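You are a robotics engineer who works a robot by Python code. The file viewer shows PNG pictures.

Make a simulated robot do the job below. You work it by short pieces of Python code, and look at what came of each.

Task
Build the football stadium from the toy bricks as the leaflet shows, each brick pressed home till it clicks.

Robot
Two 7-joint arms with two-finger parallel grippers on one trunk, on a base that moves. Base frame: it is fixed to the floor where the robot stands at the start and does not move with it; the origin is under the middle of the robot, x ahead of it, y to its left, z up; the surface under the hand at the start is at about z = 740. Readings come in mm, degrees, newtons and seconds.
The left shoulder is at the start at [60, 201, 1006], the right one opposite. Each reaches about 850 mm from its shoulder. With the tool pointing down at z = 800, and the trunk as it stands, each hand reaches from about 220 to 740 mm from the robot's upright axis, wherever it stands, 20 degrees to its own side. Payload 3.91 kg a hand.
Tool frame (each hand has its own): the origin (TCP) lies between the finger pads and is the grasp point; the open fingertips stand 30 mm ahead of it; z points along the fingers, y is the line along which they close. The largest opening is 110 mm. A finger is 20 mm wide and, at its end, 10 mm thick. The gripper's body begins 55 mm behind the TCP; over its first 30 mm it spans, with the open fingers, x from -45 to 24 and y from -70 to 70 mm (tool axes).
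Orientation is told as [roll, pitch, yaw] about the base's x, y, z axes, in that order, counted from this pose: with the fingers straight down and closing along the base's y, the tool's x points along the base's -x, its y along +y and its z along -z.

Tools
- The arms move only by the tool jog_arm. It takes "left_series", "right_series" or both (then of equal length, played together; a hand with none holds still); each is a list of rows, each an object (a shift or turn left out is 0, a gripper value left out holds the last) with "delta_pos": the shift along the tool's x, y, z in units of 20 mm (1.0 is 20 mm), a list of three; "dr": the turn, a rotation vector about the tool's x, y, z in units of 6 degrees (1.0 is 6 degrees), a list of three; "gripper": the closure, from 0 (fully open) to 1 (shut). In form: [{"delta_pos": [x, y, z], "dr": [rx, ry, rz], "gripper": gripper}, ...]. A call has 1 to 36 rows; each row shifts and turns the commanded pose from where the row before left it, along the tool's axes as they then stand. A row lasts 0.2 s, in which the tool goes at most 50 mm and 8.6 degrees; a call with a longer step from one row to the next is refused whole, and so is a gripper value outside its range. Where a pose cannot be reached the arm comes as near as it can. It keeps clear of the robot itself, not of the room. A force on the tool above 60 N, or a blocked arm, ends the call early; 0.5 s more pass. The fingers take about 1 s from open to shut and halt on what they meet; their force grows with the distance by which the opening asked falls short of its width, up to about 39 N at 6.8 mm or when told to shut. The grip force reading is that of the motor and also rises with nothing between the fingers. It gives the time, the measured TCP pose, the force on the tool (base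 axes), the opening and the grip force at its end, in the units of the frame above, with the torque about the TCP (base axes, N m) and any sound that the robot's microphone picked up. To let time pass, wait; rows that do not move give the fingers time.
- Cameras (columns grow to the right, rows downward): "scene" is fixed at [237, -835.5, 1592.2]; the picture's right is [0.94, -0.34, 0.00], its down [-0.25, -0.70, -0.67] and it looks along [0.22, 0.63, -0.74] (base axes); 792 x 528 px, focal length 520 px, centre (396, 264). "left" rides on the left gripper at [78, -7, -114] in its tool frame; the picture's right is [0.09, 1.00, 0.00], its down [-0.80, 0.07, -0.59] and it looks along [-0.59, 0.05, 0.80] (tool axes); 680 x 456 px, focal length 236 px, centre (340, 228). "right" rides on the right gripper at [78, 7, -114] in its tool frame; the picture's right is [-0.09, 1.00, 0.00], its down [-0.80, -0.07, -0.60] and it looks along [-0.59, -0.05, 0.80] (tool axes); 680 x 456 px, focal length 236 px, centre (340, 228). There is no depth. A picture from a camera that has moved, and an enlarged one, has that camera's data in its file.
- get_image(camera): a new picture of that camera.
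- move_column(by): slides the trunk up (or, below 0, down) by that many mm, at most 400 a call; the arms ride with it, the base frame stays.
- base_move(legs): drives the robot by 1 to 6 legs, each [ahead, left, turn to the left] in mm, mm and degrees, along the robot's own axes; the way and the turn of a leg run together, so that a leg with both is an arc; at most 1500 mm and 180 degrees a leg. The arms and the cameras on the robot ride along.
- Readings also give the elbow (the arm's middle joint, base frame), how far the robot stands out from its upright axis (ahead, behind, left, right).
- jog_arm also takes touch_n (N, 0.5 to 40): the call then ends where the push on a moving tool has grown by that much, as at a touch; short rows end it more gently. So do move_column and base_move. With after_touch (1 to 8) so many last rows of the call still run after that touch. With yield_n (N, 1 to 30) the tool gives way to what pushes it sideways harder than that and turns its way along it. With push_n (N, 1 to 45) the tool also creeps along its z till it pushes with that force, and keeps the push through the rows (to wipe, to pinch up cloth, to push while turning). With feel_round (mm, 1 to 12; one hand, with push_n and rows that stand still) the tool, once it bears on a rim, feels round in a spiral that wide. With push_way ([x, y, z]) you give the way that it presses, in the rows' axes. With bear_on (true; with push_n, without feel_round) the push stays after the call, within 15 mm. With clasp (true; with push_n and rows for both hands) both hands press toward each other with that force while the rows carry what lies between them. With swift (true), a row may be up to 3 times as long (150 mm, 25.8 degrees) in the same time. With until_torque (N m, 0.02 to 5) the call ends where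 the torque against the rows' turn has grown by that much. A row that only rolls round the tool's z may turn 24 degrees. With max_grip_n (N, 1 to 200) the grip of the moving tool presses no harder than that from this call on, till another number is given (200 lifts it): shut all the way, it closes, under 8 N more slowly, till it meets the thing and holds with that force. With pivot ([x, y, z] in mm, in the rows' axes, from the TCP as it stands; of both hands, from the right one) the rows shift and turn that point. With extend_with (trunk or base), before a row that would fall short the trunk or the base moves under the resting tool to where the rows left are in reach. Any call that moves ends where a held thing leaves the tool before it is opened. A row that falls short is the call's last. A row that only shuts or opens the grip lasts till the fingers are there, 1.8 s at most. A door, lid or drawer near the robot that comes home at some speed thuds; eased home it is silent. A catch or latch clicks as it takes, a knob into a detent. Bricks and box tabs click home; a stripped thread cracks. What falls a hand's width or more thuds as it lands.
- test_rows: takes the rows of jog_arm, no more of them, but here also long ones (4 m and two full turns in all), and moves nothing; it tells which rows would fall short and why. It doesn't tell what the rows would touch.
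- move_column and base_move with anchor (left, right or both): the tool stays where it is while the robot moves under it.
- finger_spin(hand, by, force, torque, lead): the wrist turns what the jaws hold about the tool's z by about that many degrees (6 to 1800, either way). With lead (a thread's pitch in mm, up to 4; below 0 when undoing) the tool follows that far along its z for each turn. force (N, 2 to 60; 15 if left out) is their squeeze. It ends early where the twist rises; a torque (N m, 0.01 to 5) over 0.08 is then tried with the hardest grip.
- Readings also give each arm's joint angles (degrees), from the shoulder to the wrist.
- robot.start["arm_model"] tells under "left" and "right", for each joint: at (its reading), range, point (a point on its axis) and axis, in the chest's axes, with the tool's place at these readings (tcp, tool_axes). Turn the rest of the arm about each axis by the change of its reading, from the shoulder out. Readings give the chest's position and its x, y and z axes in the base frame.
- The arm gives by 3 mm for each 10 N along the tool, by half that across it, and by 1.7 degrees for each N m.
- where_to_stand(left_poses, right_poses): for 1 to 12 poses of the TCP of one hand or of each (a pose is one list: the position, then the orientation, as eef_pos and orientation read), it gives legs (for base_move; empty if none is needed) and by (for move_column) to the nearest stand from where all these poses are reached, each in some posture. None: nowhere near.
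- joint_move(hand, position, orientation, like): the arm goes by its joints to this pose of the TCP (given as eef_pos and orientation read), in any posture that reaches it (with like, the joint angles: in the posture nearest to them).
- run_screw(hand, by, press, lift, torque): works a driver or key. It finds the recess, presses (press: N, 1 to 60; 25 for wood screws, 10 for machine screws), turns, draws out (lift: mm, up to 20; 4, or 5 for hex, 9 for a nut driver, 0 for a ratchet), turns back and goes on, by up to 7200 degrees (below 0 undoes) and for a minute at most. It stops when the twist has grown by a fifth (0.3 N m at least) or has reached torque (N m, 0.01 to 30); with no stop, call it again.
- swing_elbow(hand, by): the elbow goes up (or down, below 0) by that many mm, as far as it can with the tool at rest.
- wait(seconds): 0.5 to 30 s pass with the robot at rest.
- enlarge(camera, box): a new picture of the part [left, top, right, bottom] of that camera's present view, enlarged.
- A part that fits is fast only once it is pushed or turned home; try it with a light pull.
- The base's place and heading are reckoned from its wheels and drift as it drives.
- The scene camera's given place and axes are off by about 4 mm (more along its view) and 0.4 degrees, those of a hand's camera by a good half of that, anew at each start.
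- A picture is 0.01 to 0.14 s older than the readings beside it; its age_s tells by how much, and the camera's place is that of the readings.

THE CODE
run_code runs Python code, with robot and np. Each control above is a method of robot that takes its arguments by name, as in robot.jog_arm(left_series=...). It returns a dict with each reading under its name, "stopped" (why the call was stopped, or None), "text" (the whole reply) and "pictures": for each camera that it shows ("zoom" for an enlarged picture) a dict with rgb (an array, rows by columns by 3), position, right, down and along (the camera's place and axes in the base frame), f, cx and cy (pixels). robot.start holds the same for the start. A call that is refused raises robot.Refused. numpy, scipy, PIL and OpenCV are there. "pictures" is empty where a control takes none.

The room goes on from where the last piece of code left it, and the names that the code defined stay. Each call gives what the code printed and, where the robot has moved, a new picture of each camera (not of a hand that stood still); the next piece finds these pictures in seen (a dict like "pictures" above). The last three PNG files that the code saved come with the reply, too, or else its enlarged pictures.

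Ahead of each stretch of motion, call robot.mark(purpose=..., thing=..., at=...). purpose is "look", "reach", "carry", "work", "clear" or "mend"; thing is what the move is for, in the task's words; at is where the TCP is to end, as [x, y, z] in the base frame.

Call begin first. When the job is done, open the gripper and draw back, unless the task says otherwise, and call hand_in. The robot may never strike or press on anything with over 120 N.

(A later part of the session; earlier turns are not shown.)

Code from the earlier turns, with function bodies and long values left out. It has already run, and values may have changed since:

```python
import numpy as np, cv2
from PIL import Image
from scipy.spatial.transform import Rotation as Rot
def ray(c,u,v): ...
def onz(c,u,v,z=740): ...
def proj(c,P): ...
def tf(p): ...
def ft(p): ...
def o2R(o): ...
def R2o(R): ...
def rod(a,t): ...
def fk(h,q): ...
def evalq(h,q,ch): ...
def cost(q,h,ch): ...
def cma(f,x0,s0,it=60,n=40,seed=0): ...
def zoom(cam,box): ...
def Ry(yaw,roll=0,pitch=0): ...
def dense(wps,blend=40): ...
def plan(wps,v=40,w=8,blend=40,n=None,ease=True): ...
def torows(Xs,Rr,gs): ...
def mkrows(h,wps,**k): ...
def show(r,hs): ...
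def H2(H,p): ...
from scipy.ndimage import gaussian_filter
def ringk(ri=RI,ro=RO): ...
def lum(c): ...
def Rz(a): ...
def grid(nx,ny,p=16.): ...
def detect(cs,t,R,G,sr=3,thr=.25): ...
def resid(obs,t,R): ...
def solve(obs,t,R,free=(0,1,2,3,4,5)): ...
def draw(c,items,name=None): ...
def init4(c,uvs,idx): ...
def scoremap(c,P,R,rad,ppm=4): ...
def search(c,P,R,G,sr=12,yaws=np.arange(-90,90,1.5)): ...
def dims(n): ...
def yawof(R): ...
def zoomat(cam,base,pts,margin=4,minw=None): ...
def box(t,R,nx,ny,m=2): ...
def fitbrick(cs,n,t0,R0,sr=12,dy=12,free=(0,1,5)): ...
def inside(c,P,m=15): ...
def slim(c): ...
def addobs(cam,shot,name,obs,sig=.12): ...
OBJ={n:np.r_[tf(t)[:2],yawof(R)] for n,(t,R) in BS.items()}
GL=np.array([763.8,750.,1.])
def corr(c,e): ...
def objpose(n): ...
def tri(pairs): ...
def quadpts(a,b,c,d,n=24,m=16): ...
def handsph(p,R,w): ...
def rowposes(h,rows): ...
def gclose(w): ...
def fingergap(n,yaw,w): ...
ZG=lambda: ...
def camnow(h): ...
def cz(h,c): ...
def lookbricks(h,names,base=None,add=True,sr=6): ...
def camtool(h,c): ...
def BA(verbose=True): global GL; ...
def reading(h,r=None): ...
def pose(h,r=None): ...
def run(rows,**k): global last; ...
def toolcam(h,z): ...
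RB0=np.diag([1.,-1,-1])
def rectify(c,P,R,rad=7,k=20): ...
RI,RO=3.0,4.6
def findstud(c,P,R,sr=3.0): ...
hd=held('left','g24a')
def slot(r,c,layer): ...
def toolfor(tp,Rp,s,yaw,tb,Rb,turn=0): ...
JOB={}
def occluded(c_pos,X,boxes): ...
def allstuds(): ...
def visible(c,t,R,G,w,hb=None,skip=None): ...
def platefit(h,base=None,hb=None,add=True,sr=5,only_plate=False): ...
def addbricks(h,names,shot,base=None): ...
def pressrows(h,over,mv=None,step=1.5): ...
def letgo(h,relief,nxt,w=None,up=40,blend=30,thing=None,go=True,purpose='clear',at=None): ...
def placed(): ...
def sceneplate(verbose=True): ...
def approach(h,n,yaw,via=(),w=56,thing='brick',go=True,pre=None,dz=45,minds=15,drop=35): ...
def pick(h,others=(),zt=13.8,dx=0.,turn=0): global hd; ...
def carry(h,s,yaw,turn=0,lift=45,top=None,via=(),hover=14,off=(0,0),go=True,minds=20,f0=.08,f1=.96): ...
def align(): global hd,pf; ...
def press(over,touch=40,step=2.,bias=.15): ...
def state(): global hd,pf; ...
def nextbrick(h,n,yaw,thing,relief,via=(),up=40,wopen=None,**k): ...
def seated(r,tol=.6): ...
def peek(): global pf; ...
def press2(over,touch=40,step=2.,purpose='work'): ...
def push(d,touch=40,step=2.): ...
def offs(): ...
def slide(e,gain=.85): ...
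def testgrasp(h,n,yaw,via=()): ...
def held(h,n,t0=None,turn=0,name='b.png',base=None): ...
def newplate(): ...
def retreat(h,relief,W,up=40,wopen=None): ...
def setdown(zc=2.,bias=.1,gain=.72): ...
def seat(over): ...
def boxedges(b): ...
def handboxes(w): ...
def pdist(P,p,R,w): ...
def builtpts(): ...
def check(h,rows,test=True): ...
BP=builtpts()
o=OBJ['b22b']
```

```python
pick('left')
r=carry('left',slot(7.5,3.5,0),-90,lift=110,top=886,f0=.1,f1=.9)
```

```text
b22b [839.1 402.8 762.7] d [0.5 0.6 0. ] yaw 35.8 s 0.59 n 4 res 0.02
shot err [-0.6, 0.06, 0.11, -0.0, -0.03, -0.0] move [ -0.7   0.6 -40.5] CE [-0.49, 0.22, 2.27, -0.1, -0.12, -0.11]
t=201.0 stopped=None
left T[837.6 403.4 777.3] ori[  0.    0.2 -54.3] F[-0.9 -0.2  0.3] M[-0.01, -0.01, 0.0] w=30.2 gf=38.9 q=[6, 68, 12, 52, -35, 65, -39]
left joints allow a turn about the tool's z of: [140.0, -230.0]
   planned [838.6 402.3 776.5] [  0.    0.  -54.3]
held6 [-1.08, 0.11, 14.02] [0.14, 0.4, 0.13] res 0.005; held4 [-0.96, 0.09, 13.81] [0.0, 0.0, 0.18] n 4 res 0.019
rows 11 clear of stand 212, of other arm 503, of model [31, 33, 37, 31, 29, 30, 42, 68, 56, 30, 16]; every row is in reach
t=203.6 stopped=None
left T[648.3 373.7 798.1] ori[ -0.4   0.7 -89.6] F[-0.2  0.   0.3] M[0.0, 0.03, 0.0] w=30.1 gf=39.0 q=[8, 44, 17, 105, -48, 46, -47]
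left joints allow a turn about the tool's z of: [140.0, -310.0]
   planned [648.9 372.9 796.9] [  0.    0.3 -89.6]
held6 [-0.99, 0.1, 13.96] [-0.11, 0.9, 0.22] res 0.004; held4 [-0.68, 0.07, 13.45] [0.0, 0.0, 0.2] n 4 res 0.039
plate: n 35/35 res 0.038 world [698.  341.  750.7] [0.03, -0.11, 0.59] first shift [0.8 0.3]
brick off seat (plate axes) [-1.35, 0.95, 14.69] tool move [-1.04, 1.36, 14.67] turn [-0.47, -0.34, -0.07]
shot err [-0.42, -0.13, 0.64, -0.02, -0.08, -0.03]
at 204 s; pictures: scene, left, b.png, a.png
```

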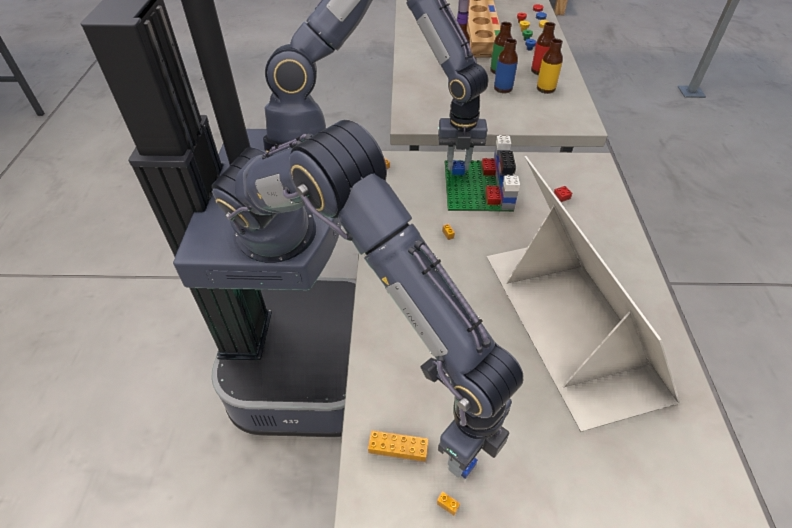

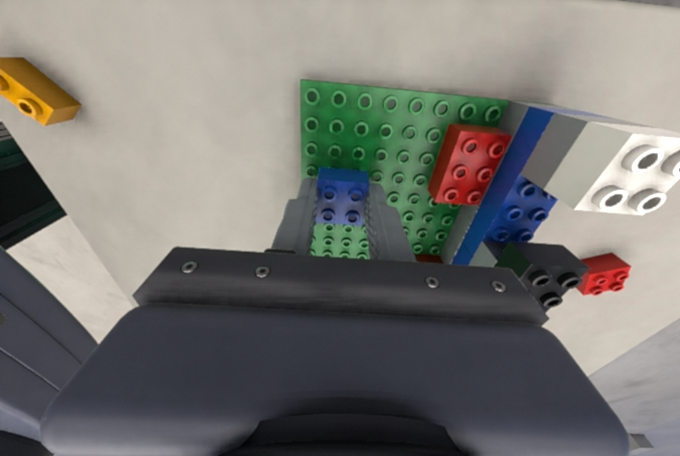

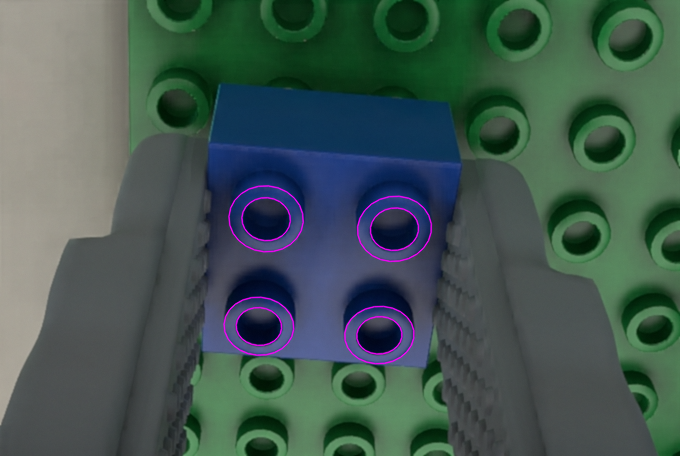

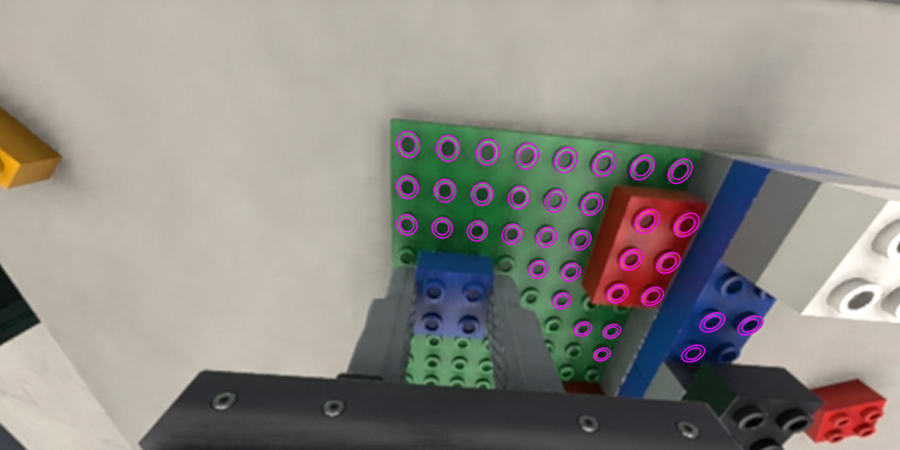

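```python
if seat(11):
    o=OBJ['o12a'];r=nextbrick('left','o12a',o[2],'orange 1x2 brick',10,drop=10,dz=40,minds=18,w=42)
    newplate()
```

```text
t=204.9 stopped=None
left T[649.6 373.2 788.3] ori[  0.3   0.1 -89.5] F[-0.5  0.1  7.2] M[0.09, 0.09, -0.04] w=30.1 gf=38.7 q=[8, 45, 16, 105, -49, 43, -46]
left joints allow a turn about the tool's z of: [140.0, -310.0]
   planned [648.6 373.  784.7] [  0.    0.3 -89.6]
held6 [-1.02, 0.09, 13.96] [-0.1, 0.69, 0.19] res 0.002; held4 [-0.79, 0.07, 13.58] [0.0, 0.0, 0.18] n 4 res 0.030
plate: n 35/35 res 0.036 world [697.9 341.8 749. ] [0.25, -0.1, 0.51] first shift [0.1 1.6]
brick off seat free [0.78, -0.11, 4.01] [-1.03, -0.41, -0.02]
brick off seat level [0.74, 0.24, 4.6] [0.0, 0.0, -0.1]
t=205.6 stopped=None
left T[649.5 373.1 788.3] ori[  0.3   0.1 -89.5] F[ 0.6 -0.4  7.2] M[0.09, 0.0, 0.02] w=30.1 gf=38.5 q=[8, 45, 16, 105, -49, 43, -46]
left joints allow a turn about the tool's z of: [140.0, -310.0]
   planned [647.6 372.8 784.7] [  0.    0.3 -89.6]
held6 [-1.01, 0.09, 13.95] [-0.14, 0.66, 0.22] res 0.002; held4 [-0.79, 0.07, 13.58] [0.0, 0.0, 0.21] n 4 res 0.029
plate: n 35/35 res 0.034 world [697.8 341.8 749. ] [0.21, -0.09, 0.53] first shift [0.1 1.7]
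brick off seat free [0.74, -0.12, 4.03] [-0.96, -0.54, -0.02]
brick off seat level [0.71, 0.21, 4.59] [0.0, 0.0, -0.14]
t=206.3 stopped=None
left T[649.  371.7 786.6] ori[  0.4   0.1 -89.4] F[1.2 0.  4.1] M[0.05, -0.04, 0.06] w=30.1 gf=38.9 q=[8, 45, 16, 106, -49, 43, -46]
left joints allow a turn about the tool's z of: [140.0, -310.0]
   planned [646.6 372.6 784.7] [  0.    0.3 -89.6]
held6 [-0.99, 0.09, 13.93] [-0.12, 0.71, 0.24] res 0.003; held4 [-0.75, 0.06, 13.53] [0.0, 0.0, 0.22] n 4 res 0.031
plate: n 35/35 res 0.036 world [696.6 340.4 749.6] [0.01, -0.04, 0.67] first shift [-1.1  0.1]
brick off seat free [-0.18, -0.13, 2.86] [-1.0, -0.56, -0.09]
brick off seat level [-0.21, 0.22, 3.43] [-0.0, 0.0, -0.21]
t=208.3 stopped=None
left T[648.9 372.3 784.7] ori[  0.3   0.1 -89.7] F[-0.8  3.9 30.4] M[0.14, 0.21, 0.03] w=30.2 gf=39.0 q=[8, 46, 16, 105, -50, 43, -46]
left joints allow a turn about the tool's z of: [140.0, -310.0]
heard: click
   planned [646.6 372.7 771.7] [  0.    0.3 -89.6]
held6 [-1.02, 0.13, 13.86] [0.25, 0.8, 0.23] res 0.007; held4 [-0.76, 0.1, 13.44] [0.0, 0.0, 0.31] n 4 res 0.037
plate: n 36/36 res 0.037 world [696.9 339.9 750. ] [0.08, -0.16, 0.7] first shift [-0.7 -0.5]
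brick off seat free [0.03, -0.17, -0.28] [-1.04, -0.04, -0.11]
brick off seat level [-0.0, 0.18, 0.29] [0.0, 0.0, -0.1]
SEATED
finger gap (np.float64(122.2), 'plate')
rows 11 clear of stand 217, of other arm 507, of model [0, 0, 1, 9, 22, 28, 53, 85, 115, 133, 138]; every row is in reach
t=209.4 stopped=None
left T[646.8 372.6 781.9] ori[  0.2   0.2 -89.7] F[ 0.6  0.2 -0.1] M[0.02, -0.02, -0.02] w=45.5 gf=0.1 q=[8, 45, 15, 106, -50, 42, -46]
left joints allow a turn about the tool's z of: [140.0, -310.0]
   planned [646.6 372.7 781.7] [  0.    0.3 -89.6]
t=211.6 stopped=None
left T[456.8 415.5 815.8] ori[  0.2  -0.6 -47.8] F[ 0.1 -0.3 -0.4] M[-0.01, 0.03, 0.01] w=42.6 gf=0.1 q=[2, 20, 1, 144, -55, 25, 2]
left joints allow a turn about the tool's z of: [190.0, -290.0]
   planned [457.3 414.1 816.9] [  0.    0.  -47.7]
plate now [696.93, 340.09, 0.69] scene studs 106
at 212 s; pictures: scene, left, b.png
```

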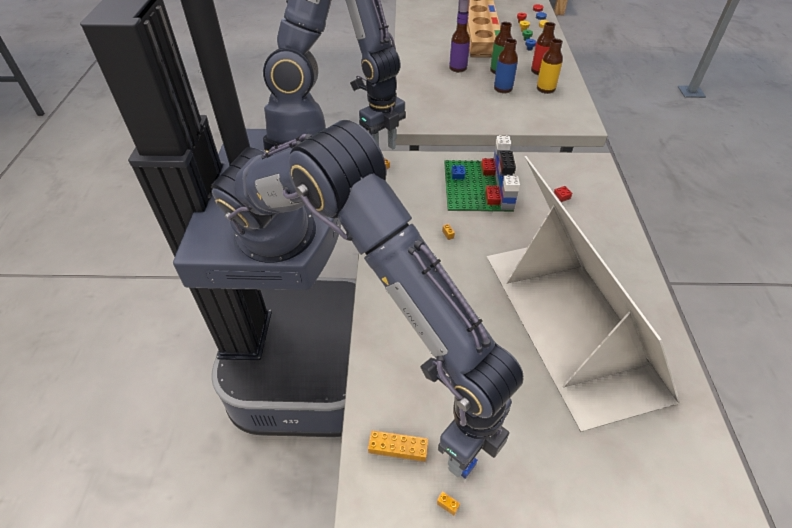

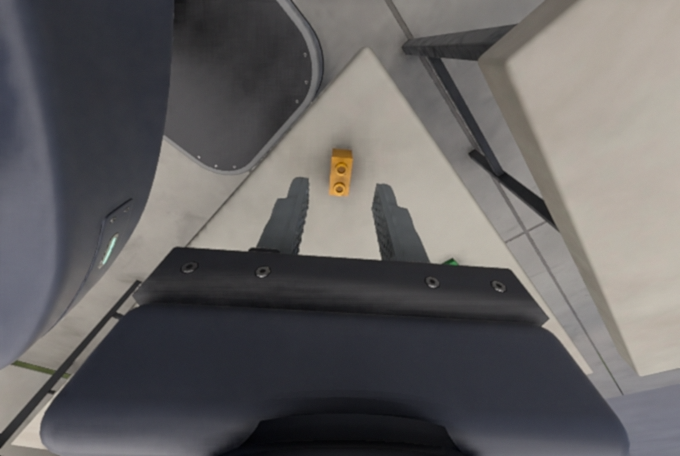

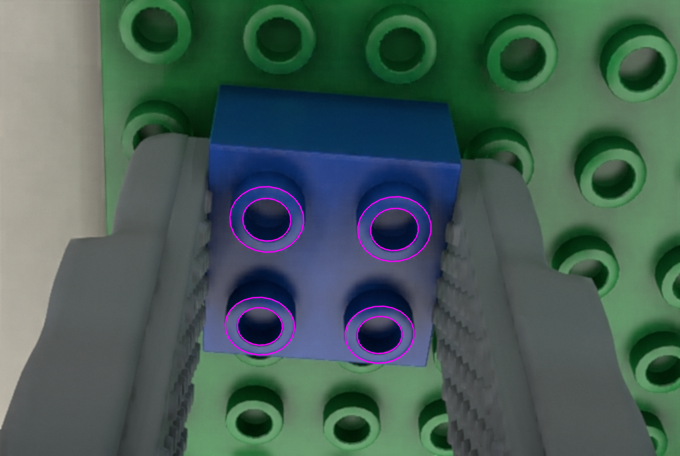

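```python
def seat(over,zc=2.6):
    e=setdown(zc)
    for i in range(3):
        d=np.linalg.norm(e[:2])
        if d<.55 and e[2]<4.9: break
        assert d<3 and e[2]<6
        e=slide(e,(d+(.7 if i==0 else .3))/d)
    else: assert np.linalg.norm(e[:2])<.55
    JOB['over']=over;r=push(over+JOB['zc']);return seated(r)
pick('right',['o26'])
r=carry('right',slot(7.5,7.5,0),0,via=[(620,100,824)])
```

```text
b22a [ 621.9 -368.8  762.7] d [ 0.2 -0.4  0. ] yaw -39.3 s 0.66 n 4 res 0.02
o26 [ 515.7 -343.7  762.7] d [ 0.3 -0.4  0. ] yaw -6.9 s 0.44 n 5 res 0.01
shot err [0.1, -0.19, -0.34, 0.01, 0.02, -0.01] move [ -3.8   1.7 -38.9] CE [-0.82, 0.71, -4.12, -0.04, 0.05, 0.02]
t=213.7 stopped=None
right T[ 620.5 -368.1  777.5] ori[ -0.1   0.4 -39.6] F[-1.5 -0.3  0.1] M[-0.03, 0.01, -0.04] w=30.4 gf=39.3 q=[34, 44, -17, 74, -3, 49, -4]
right joints allow a turn about the tool's z of: [210.0, -190.0]
   planned [ 621.8 -368.4  776.5] [  0.    0.  -39.4]
held6 [0.16, -0.02, 14.0] [-0.13, 0.37, 0.06] res 0.001; held4 [0.28, -0.0, 13.8] [0.0, 0.0, 0.03] n 4 res 0.017
rows 20 clear of stand 63, of other arm 70, of model [556, 541, 503, 465, 428, 391, 355, 320, 285, 248, 212, 175, 138, 101, 68, 44, 41, 41, 23, 16]; every row is in reach
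t=218.9 stopped=None
right T[651.  307.9 796.1] ori[-0.1  0.5  0.4] F[ 0.1  0.2 -0.4] M[-0.02, -0.03, 0.02] w=30.4 gf=39.6 q=[-39, 65, -6, 79, -14, 49, 46]
right joints allow a turn about the tool's z of: [170.0, -250.0]
   planned [649.7 307.5 796.9] [0.  0.3 0.7]
held6 [0.1, -0.01, 14.1] [0.0, 0.38, -0.01] res 0.014; held4 [0.24, -0.0, 13.88] [0.0, 0.0, -0.01] n 4 res 0.021
plate: n 32/32 res 0.023 world [696.8 339.1 750.5] [0.07, -0.04, 0.64] first shift [-0.1 -0.9]
brick off seat (plate axes) [2.39, 1.89, 11.99] tool move [2.32, -1.91, 12.02] turn [-0.19, -0.15, -0.16]
shot err [0.77, -0.22, 0.37, 0.02, 0.02, -0.07]
at 219 s; pictures: scene, right, b.png, a.png
```

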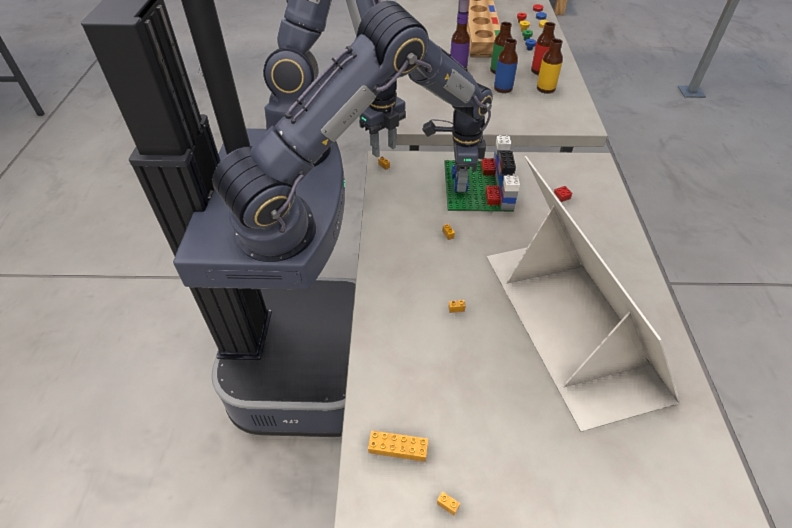

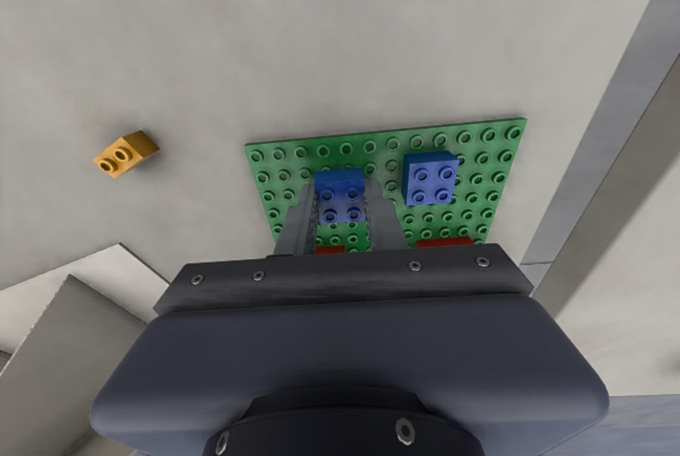

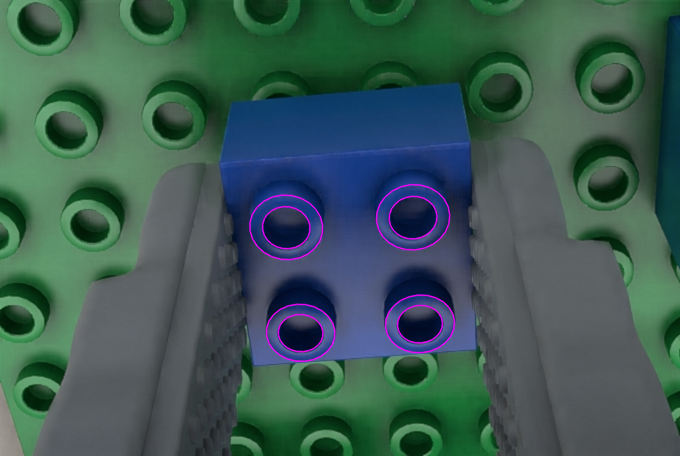

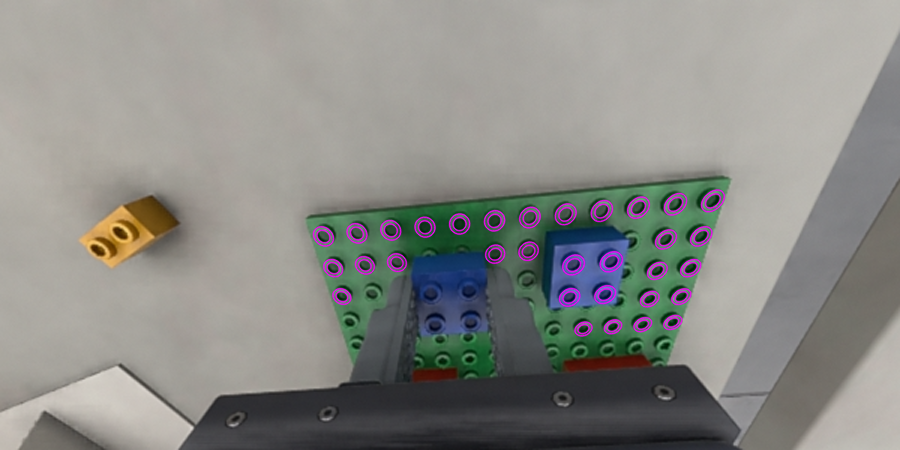

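```python
if seat(11):
    o=OBJ['o26'];r=nextbrick('right','o26',o[2],'orange 2x6 brick',10,drop=10,dz=40,minds=25)
    newplate()
```

```text
t=220.2 stopped=None
right T[648.7 307.1 786.6] ori[-0.2  0.5  0.4] F[-0.4 -0.8  2.1] M[-0.02, 0.02, 0.0] w=30.4 gf=39.5 q=[-39, 66, -6, 80, -14, 48, 47]
right joints allow a turn about the tool's z of: [170.0, -250.0]
   planned [650.2 307.9 785.7] [0.1 0.3 0.7]
held6 [0.08, 0.04, 14.08] [0.02, 0.32, 0.0] res 0.011; held4 [0.19, 0.05, 13.9] [0.0, 0.0, -0.0] n 4 res 0.018
plate: n 32/32 res 0.021 world [697.5 339.9 750.4] [0.04, -0.05, 0.74] first shift [ 0.6 -0.1]
brick off seat free [0.25, 0.09, 3.24] [-0.24, -0.21, -0.17]
brick off seat level [0.17, 0.1, 3.37] [0.0, 0.0, -0.11]
t=222.2 stopped=None
right T[649.4 307.6 783.3] ori[-0.2  0.3  0.5] F[-2.9 -2.3 25.2] M[-0.04, 0.12, 0.01] w=30.5 gf=39.0 q=[-39, 66, -6, 79, -14, 48, 47]
right joints allow a turn about the tool's z of: [170.0, -250.0]
heard: click
   planned [650.2 307.9 772.1] [0.1 0.3 0.7]
held6 [0.08, 0.03, 14.06] [-0.04, 0.41, 0.01] res 0.011; held4 [0.22, 0.04, 13.83] [0.0, 0.0, -0.0] n 4 res 0.020
plate: n 26/26 res 0.023 world [695.6 339.4 749.4] [0.05, 0.05, 0.73] first shift [-1.8 -0.9]
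brick off seat free [0.22, 0.06, -0.2] [-0.12, -0.36, -0.07]
brick off seat level [0.1, 0.07, 0.01] [-0.0, 0.0, -0.05]
SEATED
finger gap (np.float64(72.1), 'o12d')
rows 22 clear of stand 71, of other arm 69, of model [0, 0, 1, 10, 22, 30, 43, 65, 98, 135, 173, 211, 250, 289, 329, 368, 407, 447, 486, 524, 553, 559]; every row is in reach
t=223.1 stopped=None
right T[649.6 308.5 783.1] ori[-0.3  0.4  0.5] F[ 0.8 -0.5 -0.7] M[0.02, -0.01, -0.06] w=45.4 gf=0.1 q=[-39, 66, -6, 80, -14, 48, 47]
right joints allow a turn about the tool's z of: [170.0, -250.0]
   planned [650.2 307.9 782.1] [0.1 0.3 0.7]
t=227.9 stopped=None
right T[ 513.8 -344.7  817.7] ori[ 0.3  0.2 -6.8] F[ 0.  -0.5  0. ] M[0.0, -0.02, -0.03] w=55.5 gf=0.1 q=[40, 26, -14, 97, -9, 42, -40]
right joints allow a turn about the tool's z of: [260.0, -160.0]
   planned [ 515.5 -343.4  817. ] [ 0.   0.  -6.8]
plate now [697.0, 340.23, 0.65] scene studs 104
at 228 s; pictures: scene, right, b.png
```

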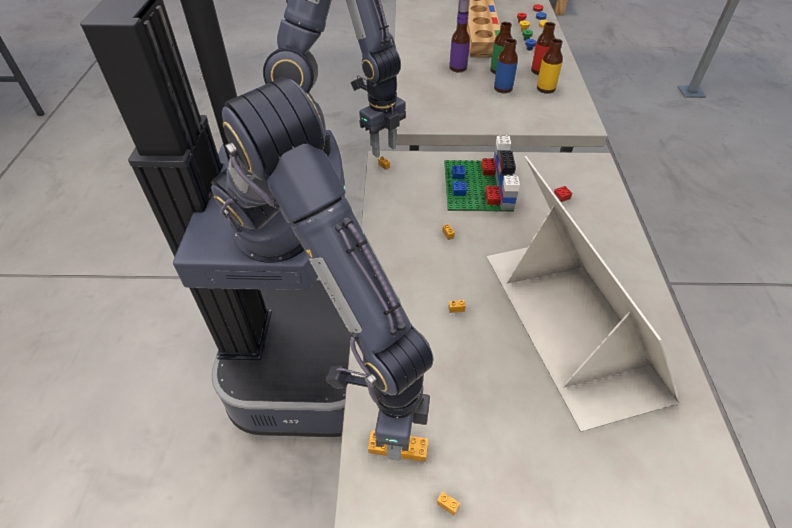

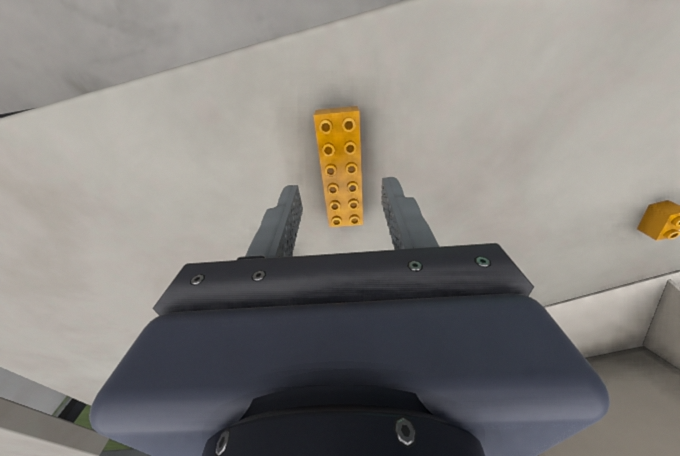

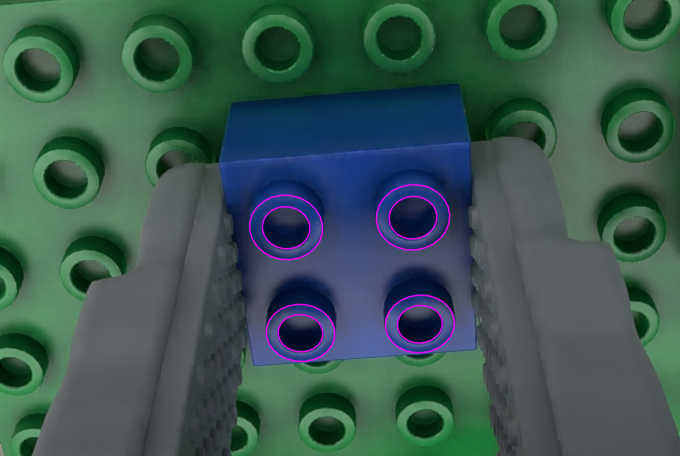

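```python
pick('right',['o12c'])
r=carry('right',slot(7.5,5.5,1),-90,via=[(625,180,838)],f0=.05,f1=1.)
```

```text
o26 [ 515.  -342.6  762.8] d [-0.5  0.9  0. ] yaw -6.8 s 0.68 n 12 res 0.07
shot err [-0.5, 0.52, -0.19, -0.02, -0.04, 0.02] move [  0.3   1.1 -40.5] CE [-0.8, 0.76, -4.1, -0.04, 0.05, 0.02]
t=230.2 stopped=None
right T[ 513.7 -343.1  777.3] ori[-0.4  0.  -7. ] F[-0.2  0.4 -0.6] M[0.04, -0.01, -0.01] w=30.3 gf=39.3 q=[41, 32, -14, 97, -8, 36, -39]
right joints allow a turn about the tool's z of: [260.0, -170.0]
   planned [ 515.4 -343.3  776.6] [ 0.   0.  -6.8]
held6 [-0.41, -0.01, 13.62] [-0.23, -0.21, 0.16] res 0.022; held4 [-0.54, -0.02, 13.85] [0.0, 0.0, 0.16] n 12 res 0.032
rows 21 clear of stand 61, of other arm 78, of model [556, 538, 500, 462, 426, 389, 354, 320, 287, 252, 216, 181, 148, 116, 87, 65, 55, 39, 38, 33, 21]; every row is in reach
t=235.5 stopped=None
right T[649.8 340.4 815.3] ori[  0.2   0.2 -89.9] F[-0.5  0.1 -1.2] M[0.02, 0.01, 0.0] w=30.3 gf=39.1 q=[-55, 69, -27, 74, 13, 53, 122]
right joints allow a turn about the tool's z of: [70.0, -340.0]
   planned [649.  340.1 816.2] [ -0.    0.3 -89.5]
held6 [-0.43, 0.0, 13.54] [-0.06, -0.35, 0.12] res 0.016; held4 [-0.63, -0.02, 13.92] [0.0, 0.0, 0.14] n 12 res 0.037
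plate: n 50/51 res 0.045 world [696.4 340.3 750.4] [0.1, -0.05, 0.64] first shift [-0.6  0.1]
brick off seat (plate axes) [0.81, -0.58, 11.75] tool move [0.58, -0.8, 11.75] turn [0.28, -0.12, -0.37]
shot err [0.55, -0.37, 0.23, -0.07, -0.01, -0.02]
at 236 s; pictures: scene, right, b.png, a.png
```

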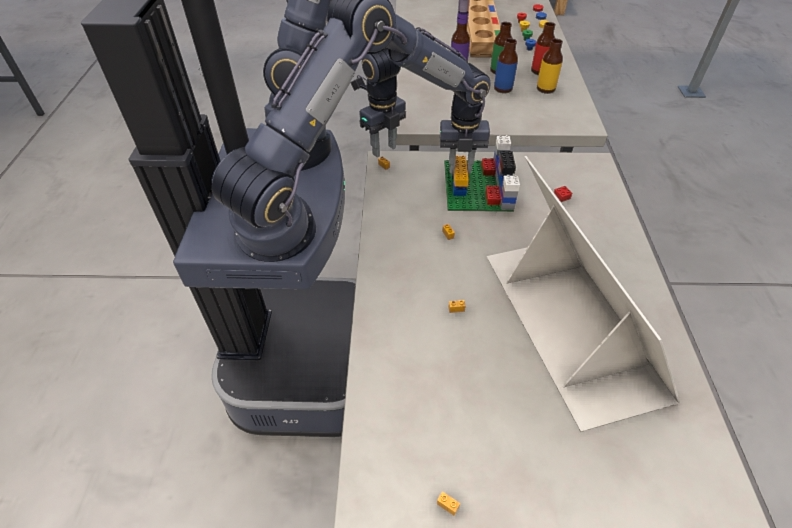

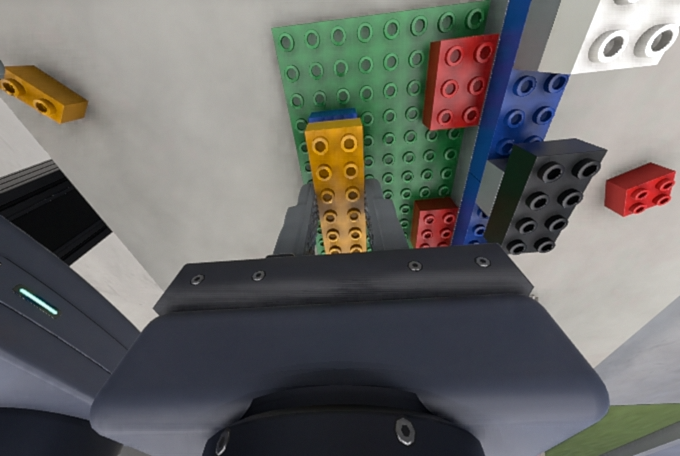

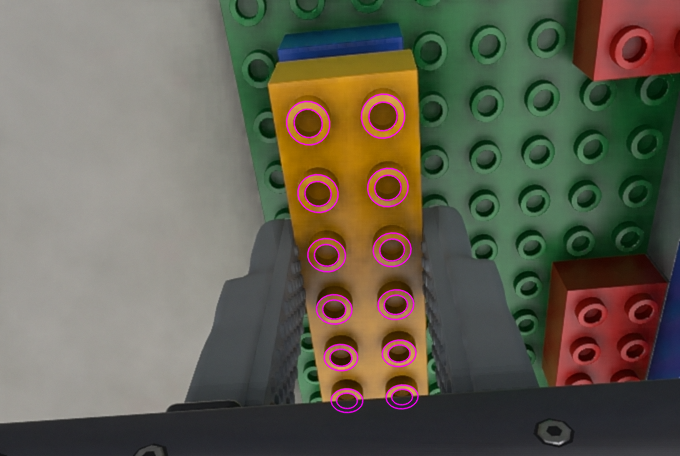

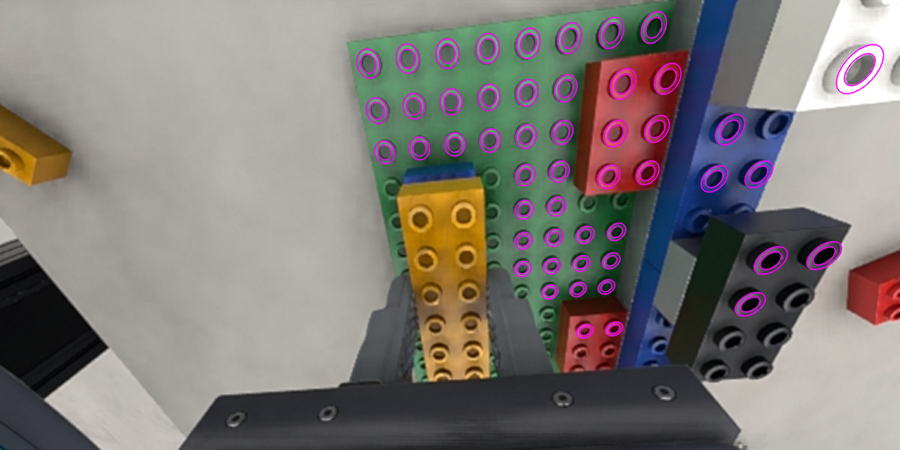

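```python
if seat(15):
    o=OBJ['o12b'];r=nextbrick('right','o12b',o[2],'orange 1x2 brick',14,drop=14,dz=40,minds=25,w=42)
    newplate()
```

```text
t=237.0 stopped=None
right T[649.2 339.6 807.1] ori[ -0.   -0.1 -89.4] F[ 0.8 -0.1  3.2] M[0.04, 0.02, 0.01] w=30.3 gf=38.9 q=[-55, 70, -27, 74, 13, 53, 122]
right joints allow a turn about the tool's z of: [70.0, -340.0]
   planned [649.1 339.9 804.6] [ -0.    0.  -89.5]
held6 [-0.43, 0.02, 13.57] [-0.09, -0.32, 0.13] res 0.017; held4 [-0.62, 0.0, 13.92] [0.0, 0.0, 0.14] n 12 res 0.035
plate: n 46/47 res 0.044 world [697.2 340.7 749.7] [0.22, 0.12, 0.73] first shift [-0.   0.5]
brick off seat free [0.66, -0.6, 4.25] [-0.17, -0.14, 0.14]
brick off seat level [0.67, -0.5, 4.44] [0.0, 0.0, 0.13]
t=237.7 stopped=None
right T[649.8 340.7 806.6] ori[  0.1  -0.  -89.4] F[ 0.2 -1.   1. ] M[-0.03, -0.01, -0.02] w=30.3 gf=39.1 q=[-55, 70, -27, 74, 13, 53, 122]
right joints allow a turn about the tool's z of: [70.0, -340.0]
   planned [647.9 341.  804.6] [ -0.    0.  -89.5]
held6 [-0.42, 0.02, 13.55] [-0.06, -0.35, 0.12] res 0.016; held4 [-0.62, 0.01, 13.92] [0.0, 0.0, 0.14] n 12 res 0.037
plate: n 49/51 res 0.044 world [696.7 340.4 750.3] [0.11, -0.04, 0.73] first shift [-0.4  0.1]
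brick off seat free [0.02, 0.12, 3.47] [-0.21, -0.05, 0.03]
brick off seat level [0.03, 0.25, 3.71] [0.0, 0.0, 0.02]
t=240.1 stopped=None
right T[648.2 340.7 802.5] ori[  0.2   0.1 -89.4] F[-5.6 -3.8 32.9] M[-0.01, 0.23, -0.04] w=30.3 gf=38.4 q=[-54, 71, -27, 74, 13, 52, 122]
right joints allow a turn about the tool's z of: [70.0, -340.0]
heard: click
   planned [647.9 341.  787. ] [ -0.    0.  -89.5]
held6 [-0.42, 0.03, 13.52] [0.1, -0.3, 0.1] res 0.020; held4 [-0.6, 0.01, 13.85] [0.0, 0.0, 0.12] n 12 res 0.035
plate: n 42/47 res 0.038 world [697.4 339.8 749.6] [-0.02, 0.03, 0.72] first shift [ 0.1 -0.3]
brick off seat free [0.08, 0.06, 0.09] [-0.1, 0.09, 0.03]
brick off seat level [0.08, 0.12, 0.2] [-0.0, 0.0, 0.03]
SEATED
finger gap (np.float64(58.2), 'plate')
rows 10 clear of stand 65, of other arm 76, of model [0, 0, 5, 9, 21, 21, 43, 62, 76, 74]; every row is in reach
t=241.4 stopped=None
right T[648.8 341.2 801.9] ori[  0.1  -0.  -89.4] F[ 1.   0.  -0.3] M[0.0, -0.02, 0.02] w=45.6 gf=0.0 q=[-54, 71, -27, 74, 13, 52, 122]
right joints allow a turn about the tool's z of: [70.0, -340.0]
   planned [647.9 341.  801. ] [ -0.    0.  -89.5]
t=243.8 stopped=None
right T[619.6 162.7 817.6] ori[  0.2   0.1 -65.9] F[-0.2  0.1  0.5] M[-0.03, 0.0, -0.01] w=42.5 gf=0.0 q=[-42, 49, -25, 105, 1, 37, 89]
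right joints allow a turn about the tool's z of: [130.0, -310.0]
   planned [616.6 162.  817. ] [ -0.    0.  -66.2]
plate now [696.92, 340.97, 0.63] scene studs 53
at 244 s; pictures: scene, right, b.png
```

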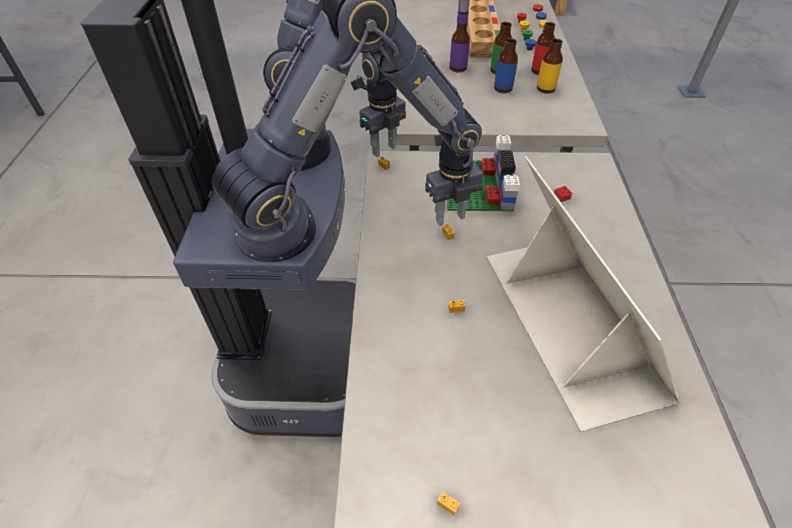

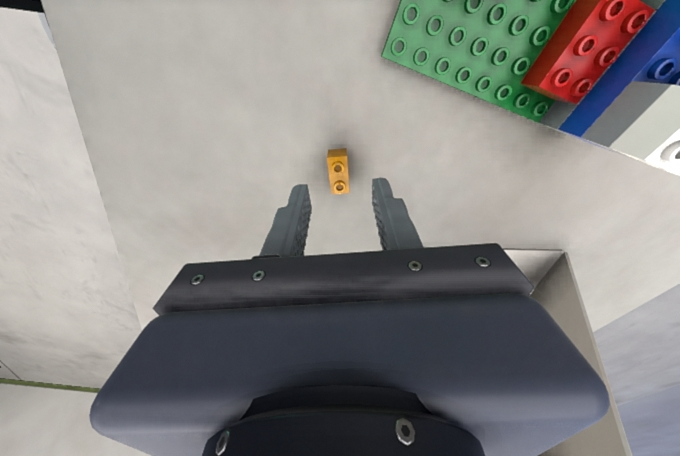

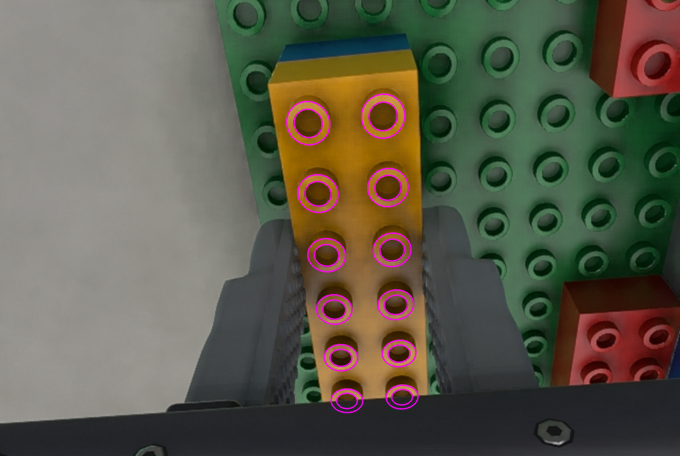

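```python
def edgept(c,A,B,win=.9):
    "subpixel place of the picture edge near the 3D segment A-B; gives the point's uv, its normal and the contrast"
    if 'f32' not in c: c['f32']=c['rgb'].astype(np.float32)
    a,b=proj(c,A),proj(c,B);d=(b-a)/np.linalg.norm(b-a);nn=np.array([-d[1],d[0]]);s=c['f']/((A-c['position'])@c['along'])
    k=np.arange(-win*s,win*s,.1);uv=(a+(b-a)*np.linspace(0,1,40)[:,None])[:,None,:]+k[None,:,None]*nn;uv=uv.astype(np.float32)
    I=cv2.remap(c['f32'],uv[...,0]-.5,uv[...,1]-.5,cv2.INTER_CUBIC).mean(0);g=np.linalg.norm(gaussian_filter(I,(7,0),order=(1,0)),axis=1)*10;i=g.argmax()
    return (a+b)/2+k[i]*nn,nn,g[i],k[i]/s
def edges(nx,ny,gap=.1,zt=-4.5,zb=-23.7):
    L=nx*8-gap;W=ny*8-gap
    return dict(top=([L,-W+2,zt],[L,W-2,zt]),bot=([L,-W+2,zb],[L,W-2,zb]),s1=([L,-W,zt-2],[L,-W,zb+2]),s2=([L,W,zt-2],[L,W,zb+2]),far=([-L,-W+1,zt],[-L,-3,zt]))
for k,(A,B) in edges(6,2).items():
    if k=='far': continue
    e=edgept(hd['c'],hd['t6']+hd['R6']@A,hd['t6']+hd['R6']@B);print(k,e[1].round(2),round(float(e[2]),1),round(e[3],3))
pick('right')
for k,(A,B) in edges(2,1).items():
    e=edgept(hd['c'],hd['t']+hd['R']@A,hd['t']+hd['R']@B);print(k,e[1].round(2),round(float(e[2]),1),round(e[3],3))
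t,R=solve(hd['obs'],hd['t'],hd['R'],(0,1,2,5));print(t.round(2).tolist())
```

```text
top [-0.1 -1. ] 32.1 -0.294
bot [-0.1 -1. ] 40.3 -0.221
s1 [ 0.9 -0.3] 49.1 -0.118
s2 [0.9 0.4] 52.1 0.17
o12b [617.8 162.1 762.8] d [1.2 0.1 0. ] yaw -66.1 s 0.70 n 2 res 0.05
shot err [-0.91, -0.24, 0.08, 0.01, -0.04, -0.01] move [ -1.7   0.4 -41. ] CE [-0.81, 0.72, -4.1, -0.04, 0.04, 0.01]
t=245.9 stopped=None
right T[617.8 163.4 777.5] ori[ -0.3  -0.1 -66.4] F[ 0.4  0.5 -0.9] M[0.04, 0.0, 0.02] w=14.5 gf=39.0 q=[-40, 55, -24, 105, 2, 32, 89]
right joints allow a turn about the tool's z of: [130.0, -310.0]
   planned [616.7 162.  776.6] [  0.    0.  -66.2]
held4 [-0.91, -0.17, 13.8] [0.0, 0.0, 0.04] n 2 res 0.081
top [-0.1 -1. ] 15.7 -0.058
bot [-0.1 -1. ] 16.8 -0.024
s1 [ 1.  -0.1] 25.1 0.111
s2 [1.  0.1] 27.8 0.08
far [-0.1 -1. ] 16.7 -0.089
[0.21, -0.07, 11.94]
at 246 s; pictures: scene, right, a.png, b.png
```

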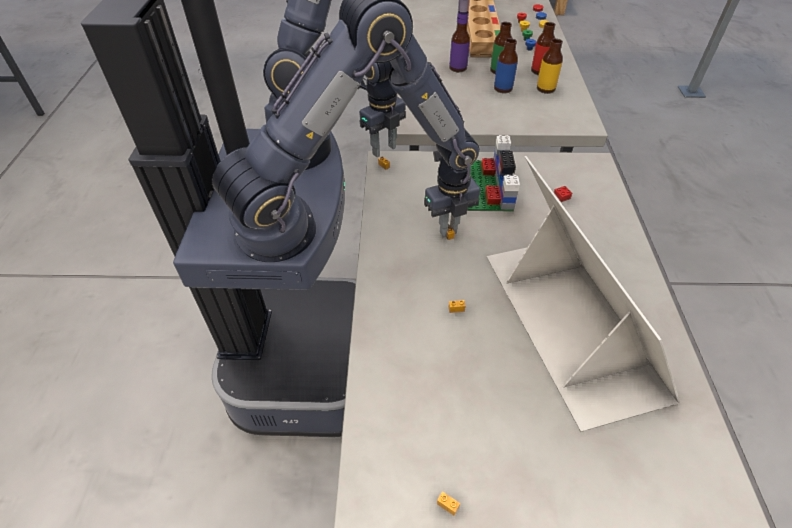

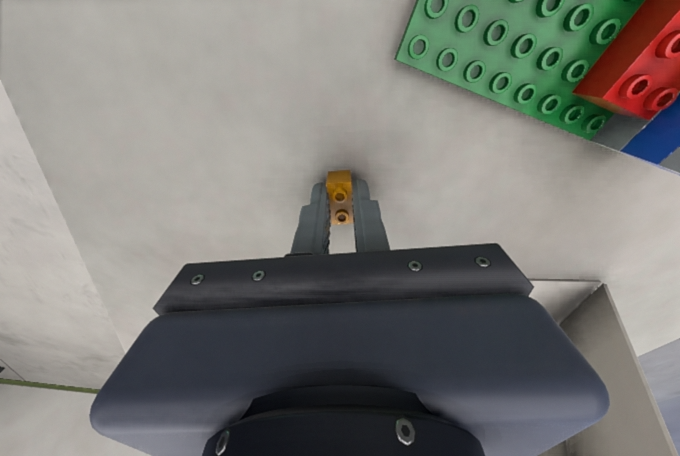

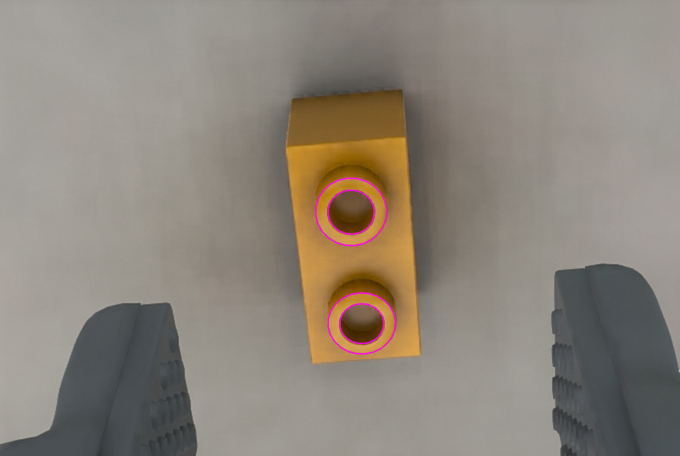

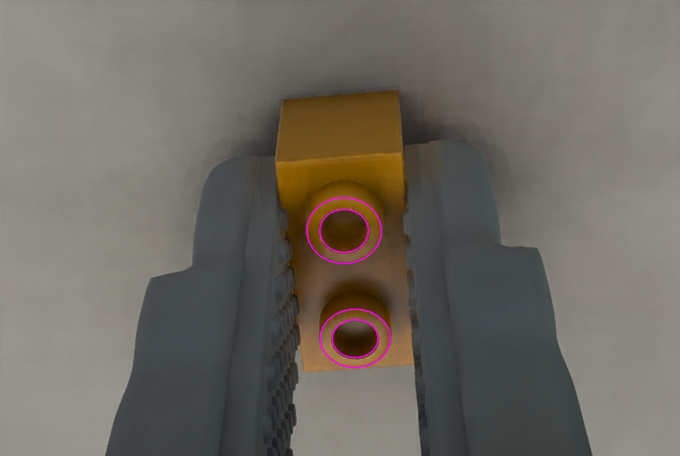

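```python
pf=platefit('right',base=camnow('right'),add=False,only_plate=True)
up=pf['R'][:,2];print('up in tool',up.round(4).tolist(),'dz',GL[0]-GL[1])
def onplane(t,c,P0,up):
    d=t-c['position'];return c['position']+d*((P0-c['position'])@up)/(d@up)
tb=onplane(hd['t'],hd['c'],pf['t']+up*(GL[0]-GL[1]),up);print('brick on the table',tb.round(2).tolist())
x=hd['R'][:,0]-up*(up@hd['R'][:,0]);x/=np.linalg.norm(x);Rb=np.stack([x,np.cross(up,x),up],1)
tb,Rb=solve(hd['obs'],tb,Rb,(0,1,5));print(tb.round(2).tolist(),resid(hd['obs'],tb,Rb).round(3).tolist(),Rot.from_matrix(RB0.T@Rb).as_euler('xyz',degrees=True).round(2).tolist())
for k,(A,B) in edges(2,1).items():
    e=edgept(hd['c'],tb+Rb@A,tb+Rb@B);print(k,round(float(e[2]),1),round(e[3],3))
ims=[]
for g in grid(2,1):
    im=rectify(hd['c'],tb+Rb@g,Rb,9,25);im=np.clip(im.astype(float)*1.6,0,255).astype(np.uint8)
    for rr in(RI,RO):
        for a in np.linspace(0,6.28,24): cv2.circle(im,(int(225+rr*25*np.cos(a)),int(225+rr*25*np.sin(a))),1,(0,0,255),-1)
    ims.append(im)
Image.fromarray(np.hstack(ims)).save('a.png')
```

```text
plate: n 13/15 res 0.008 world [696.5 340.3 750.2] [0.08, -0.08, 0.72] first shift [-0.6 -0.7]
up in tool [-0.0037, -0.0083, -1.0] dz 12.793565577238383
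brick on the table [-0.16, -0.1, 12.57]
[-0.17, -0.1, 12.57] [[-0.097, 0.003], [0.073, -0.002]] [-0.48, -0.21, 0.01]
top 15.6 -0.176
bot 16.7 -0.393
s1 24.0 -0.071
s2 26.5 0.094
far 16.7 -0.069
at 246 s; pictures: a.png
```

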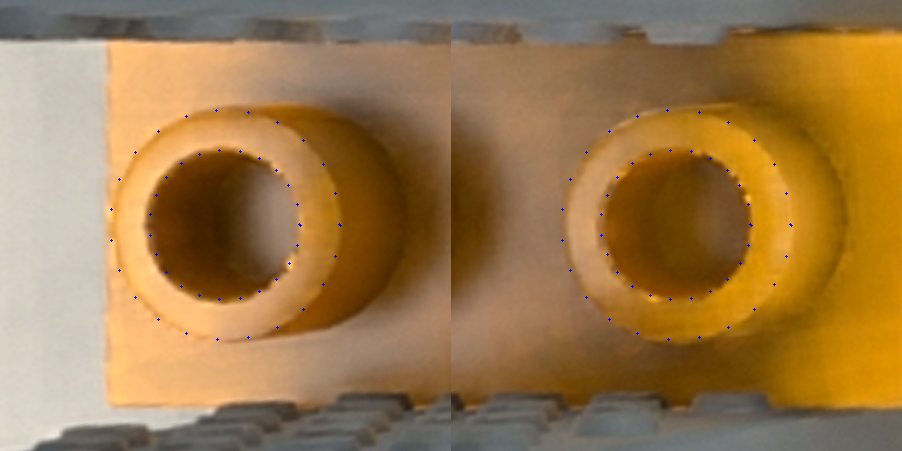

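```python
TILT=np.eye(3)
hd=held('right','o12b',np.array([-.17,-.1,12.6]),base=camnow('right'))
r=carry('right',slot(7.5,8,2),0,lift=55,f0=.1,f1=.92)
```

```text
held4 [-0.19, -0.12, 12.6] [0.0, 0.0, -0.12] n 2 res 0.045
rows 11 clear of stand 65, of other arm 58, of model [72, 78, 72, 65, 55, 42, 35, 33, 34, 25, 15]; every row is in reach
t=248.6 stopped=None
right T[650.  302.1 833.4] ori[-0.2  0.3  0.5] F[ 1.   0.4 -0.5] M[-0.02, -0.01, 0.01] w=14.5 gf=38.9 q=[-40, 60, -6, 80, -13, 53, 46]
right joints allow a turn about the tool's z of: [170.0, -250.0]
   planned [649.2 300.6 834.2] [0.  0.  0.7]
held4 [-0.17, -0.12, 12.6] [0.0, 0.0, 0.09] n 2 res 0.062
plate: n 43/43 res 0.032 world [696.4 340.8 751.5] [0.0, 0.08, 0.6] first shift [-0.   0.2]
brick off seat (plate axes) [1.03, 1.68, 12.77] tool move [1.03, -1.68, 12.78] turn [-0.18, -0.27, 0.09]
shot err [0.12, -0.6, 1.37, -0.04, 0.01, -0.01]
at 249 s; pictures: scene, right, b.png, a.png
```

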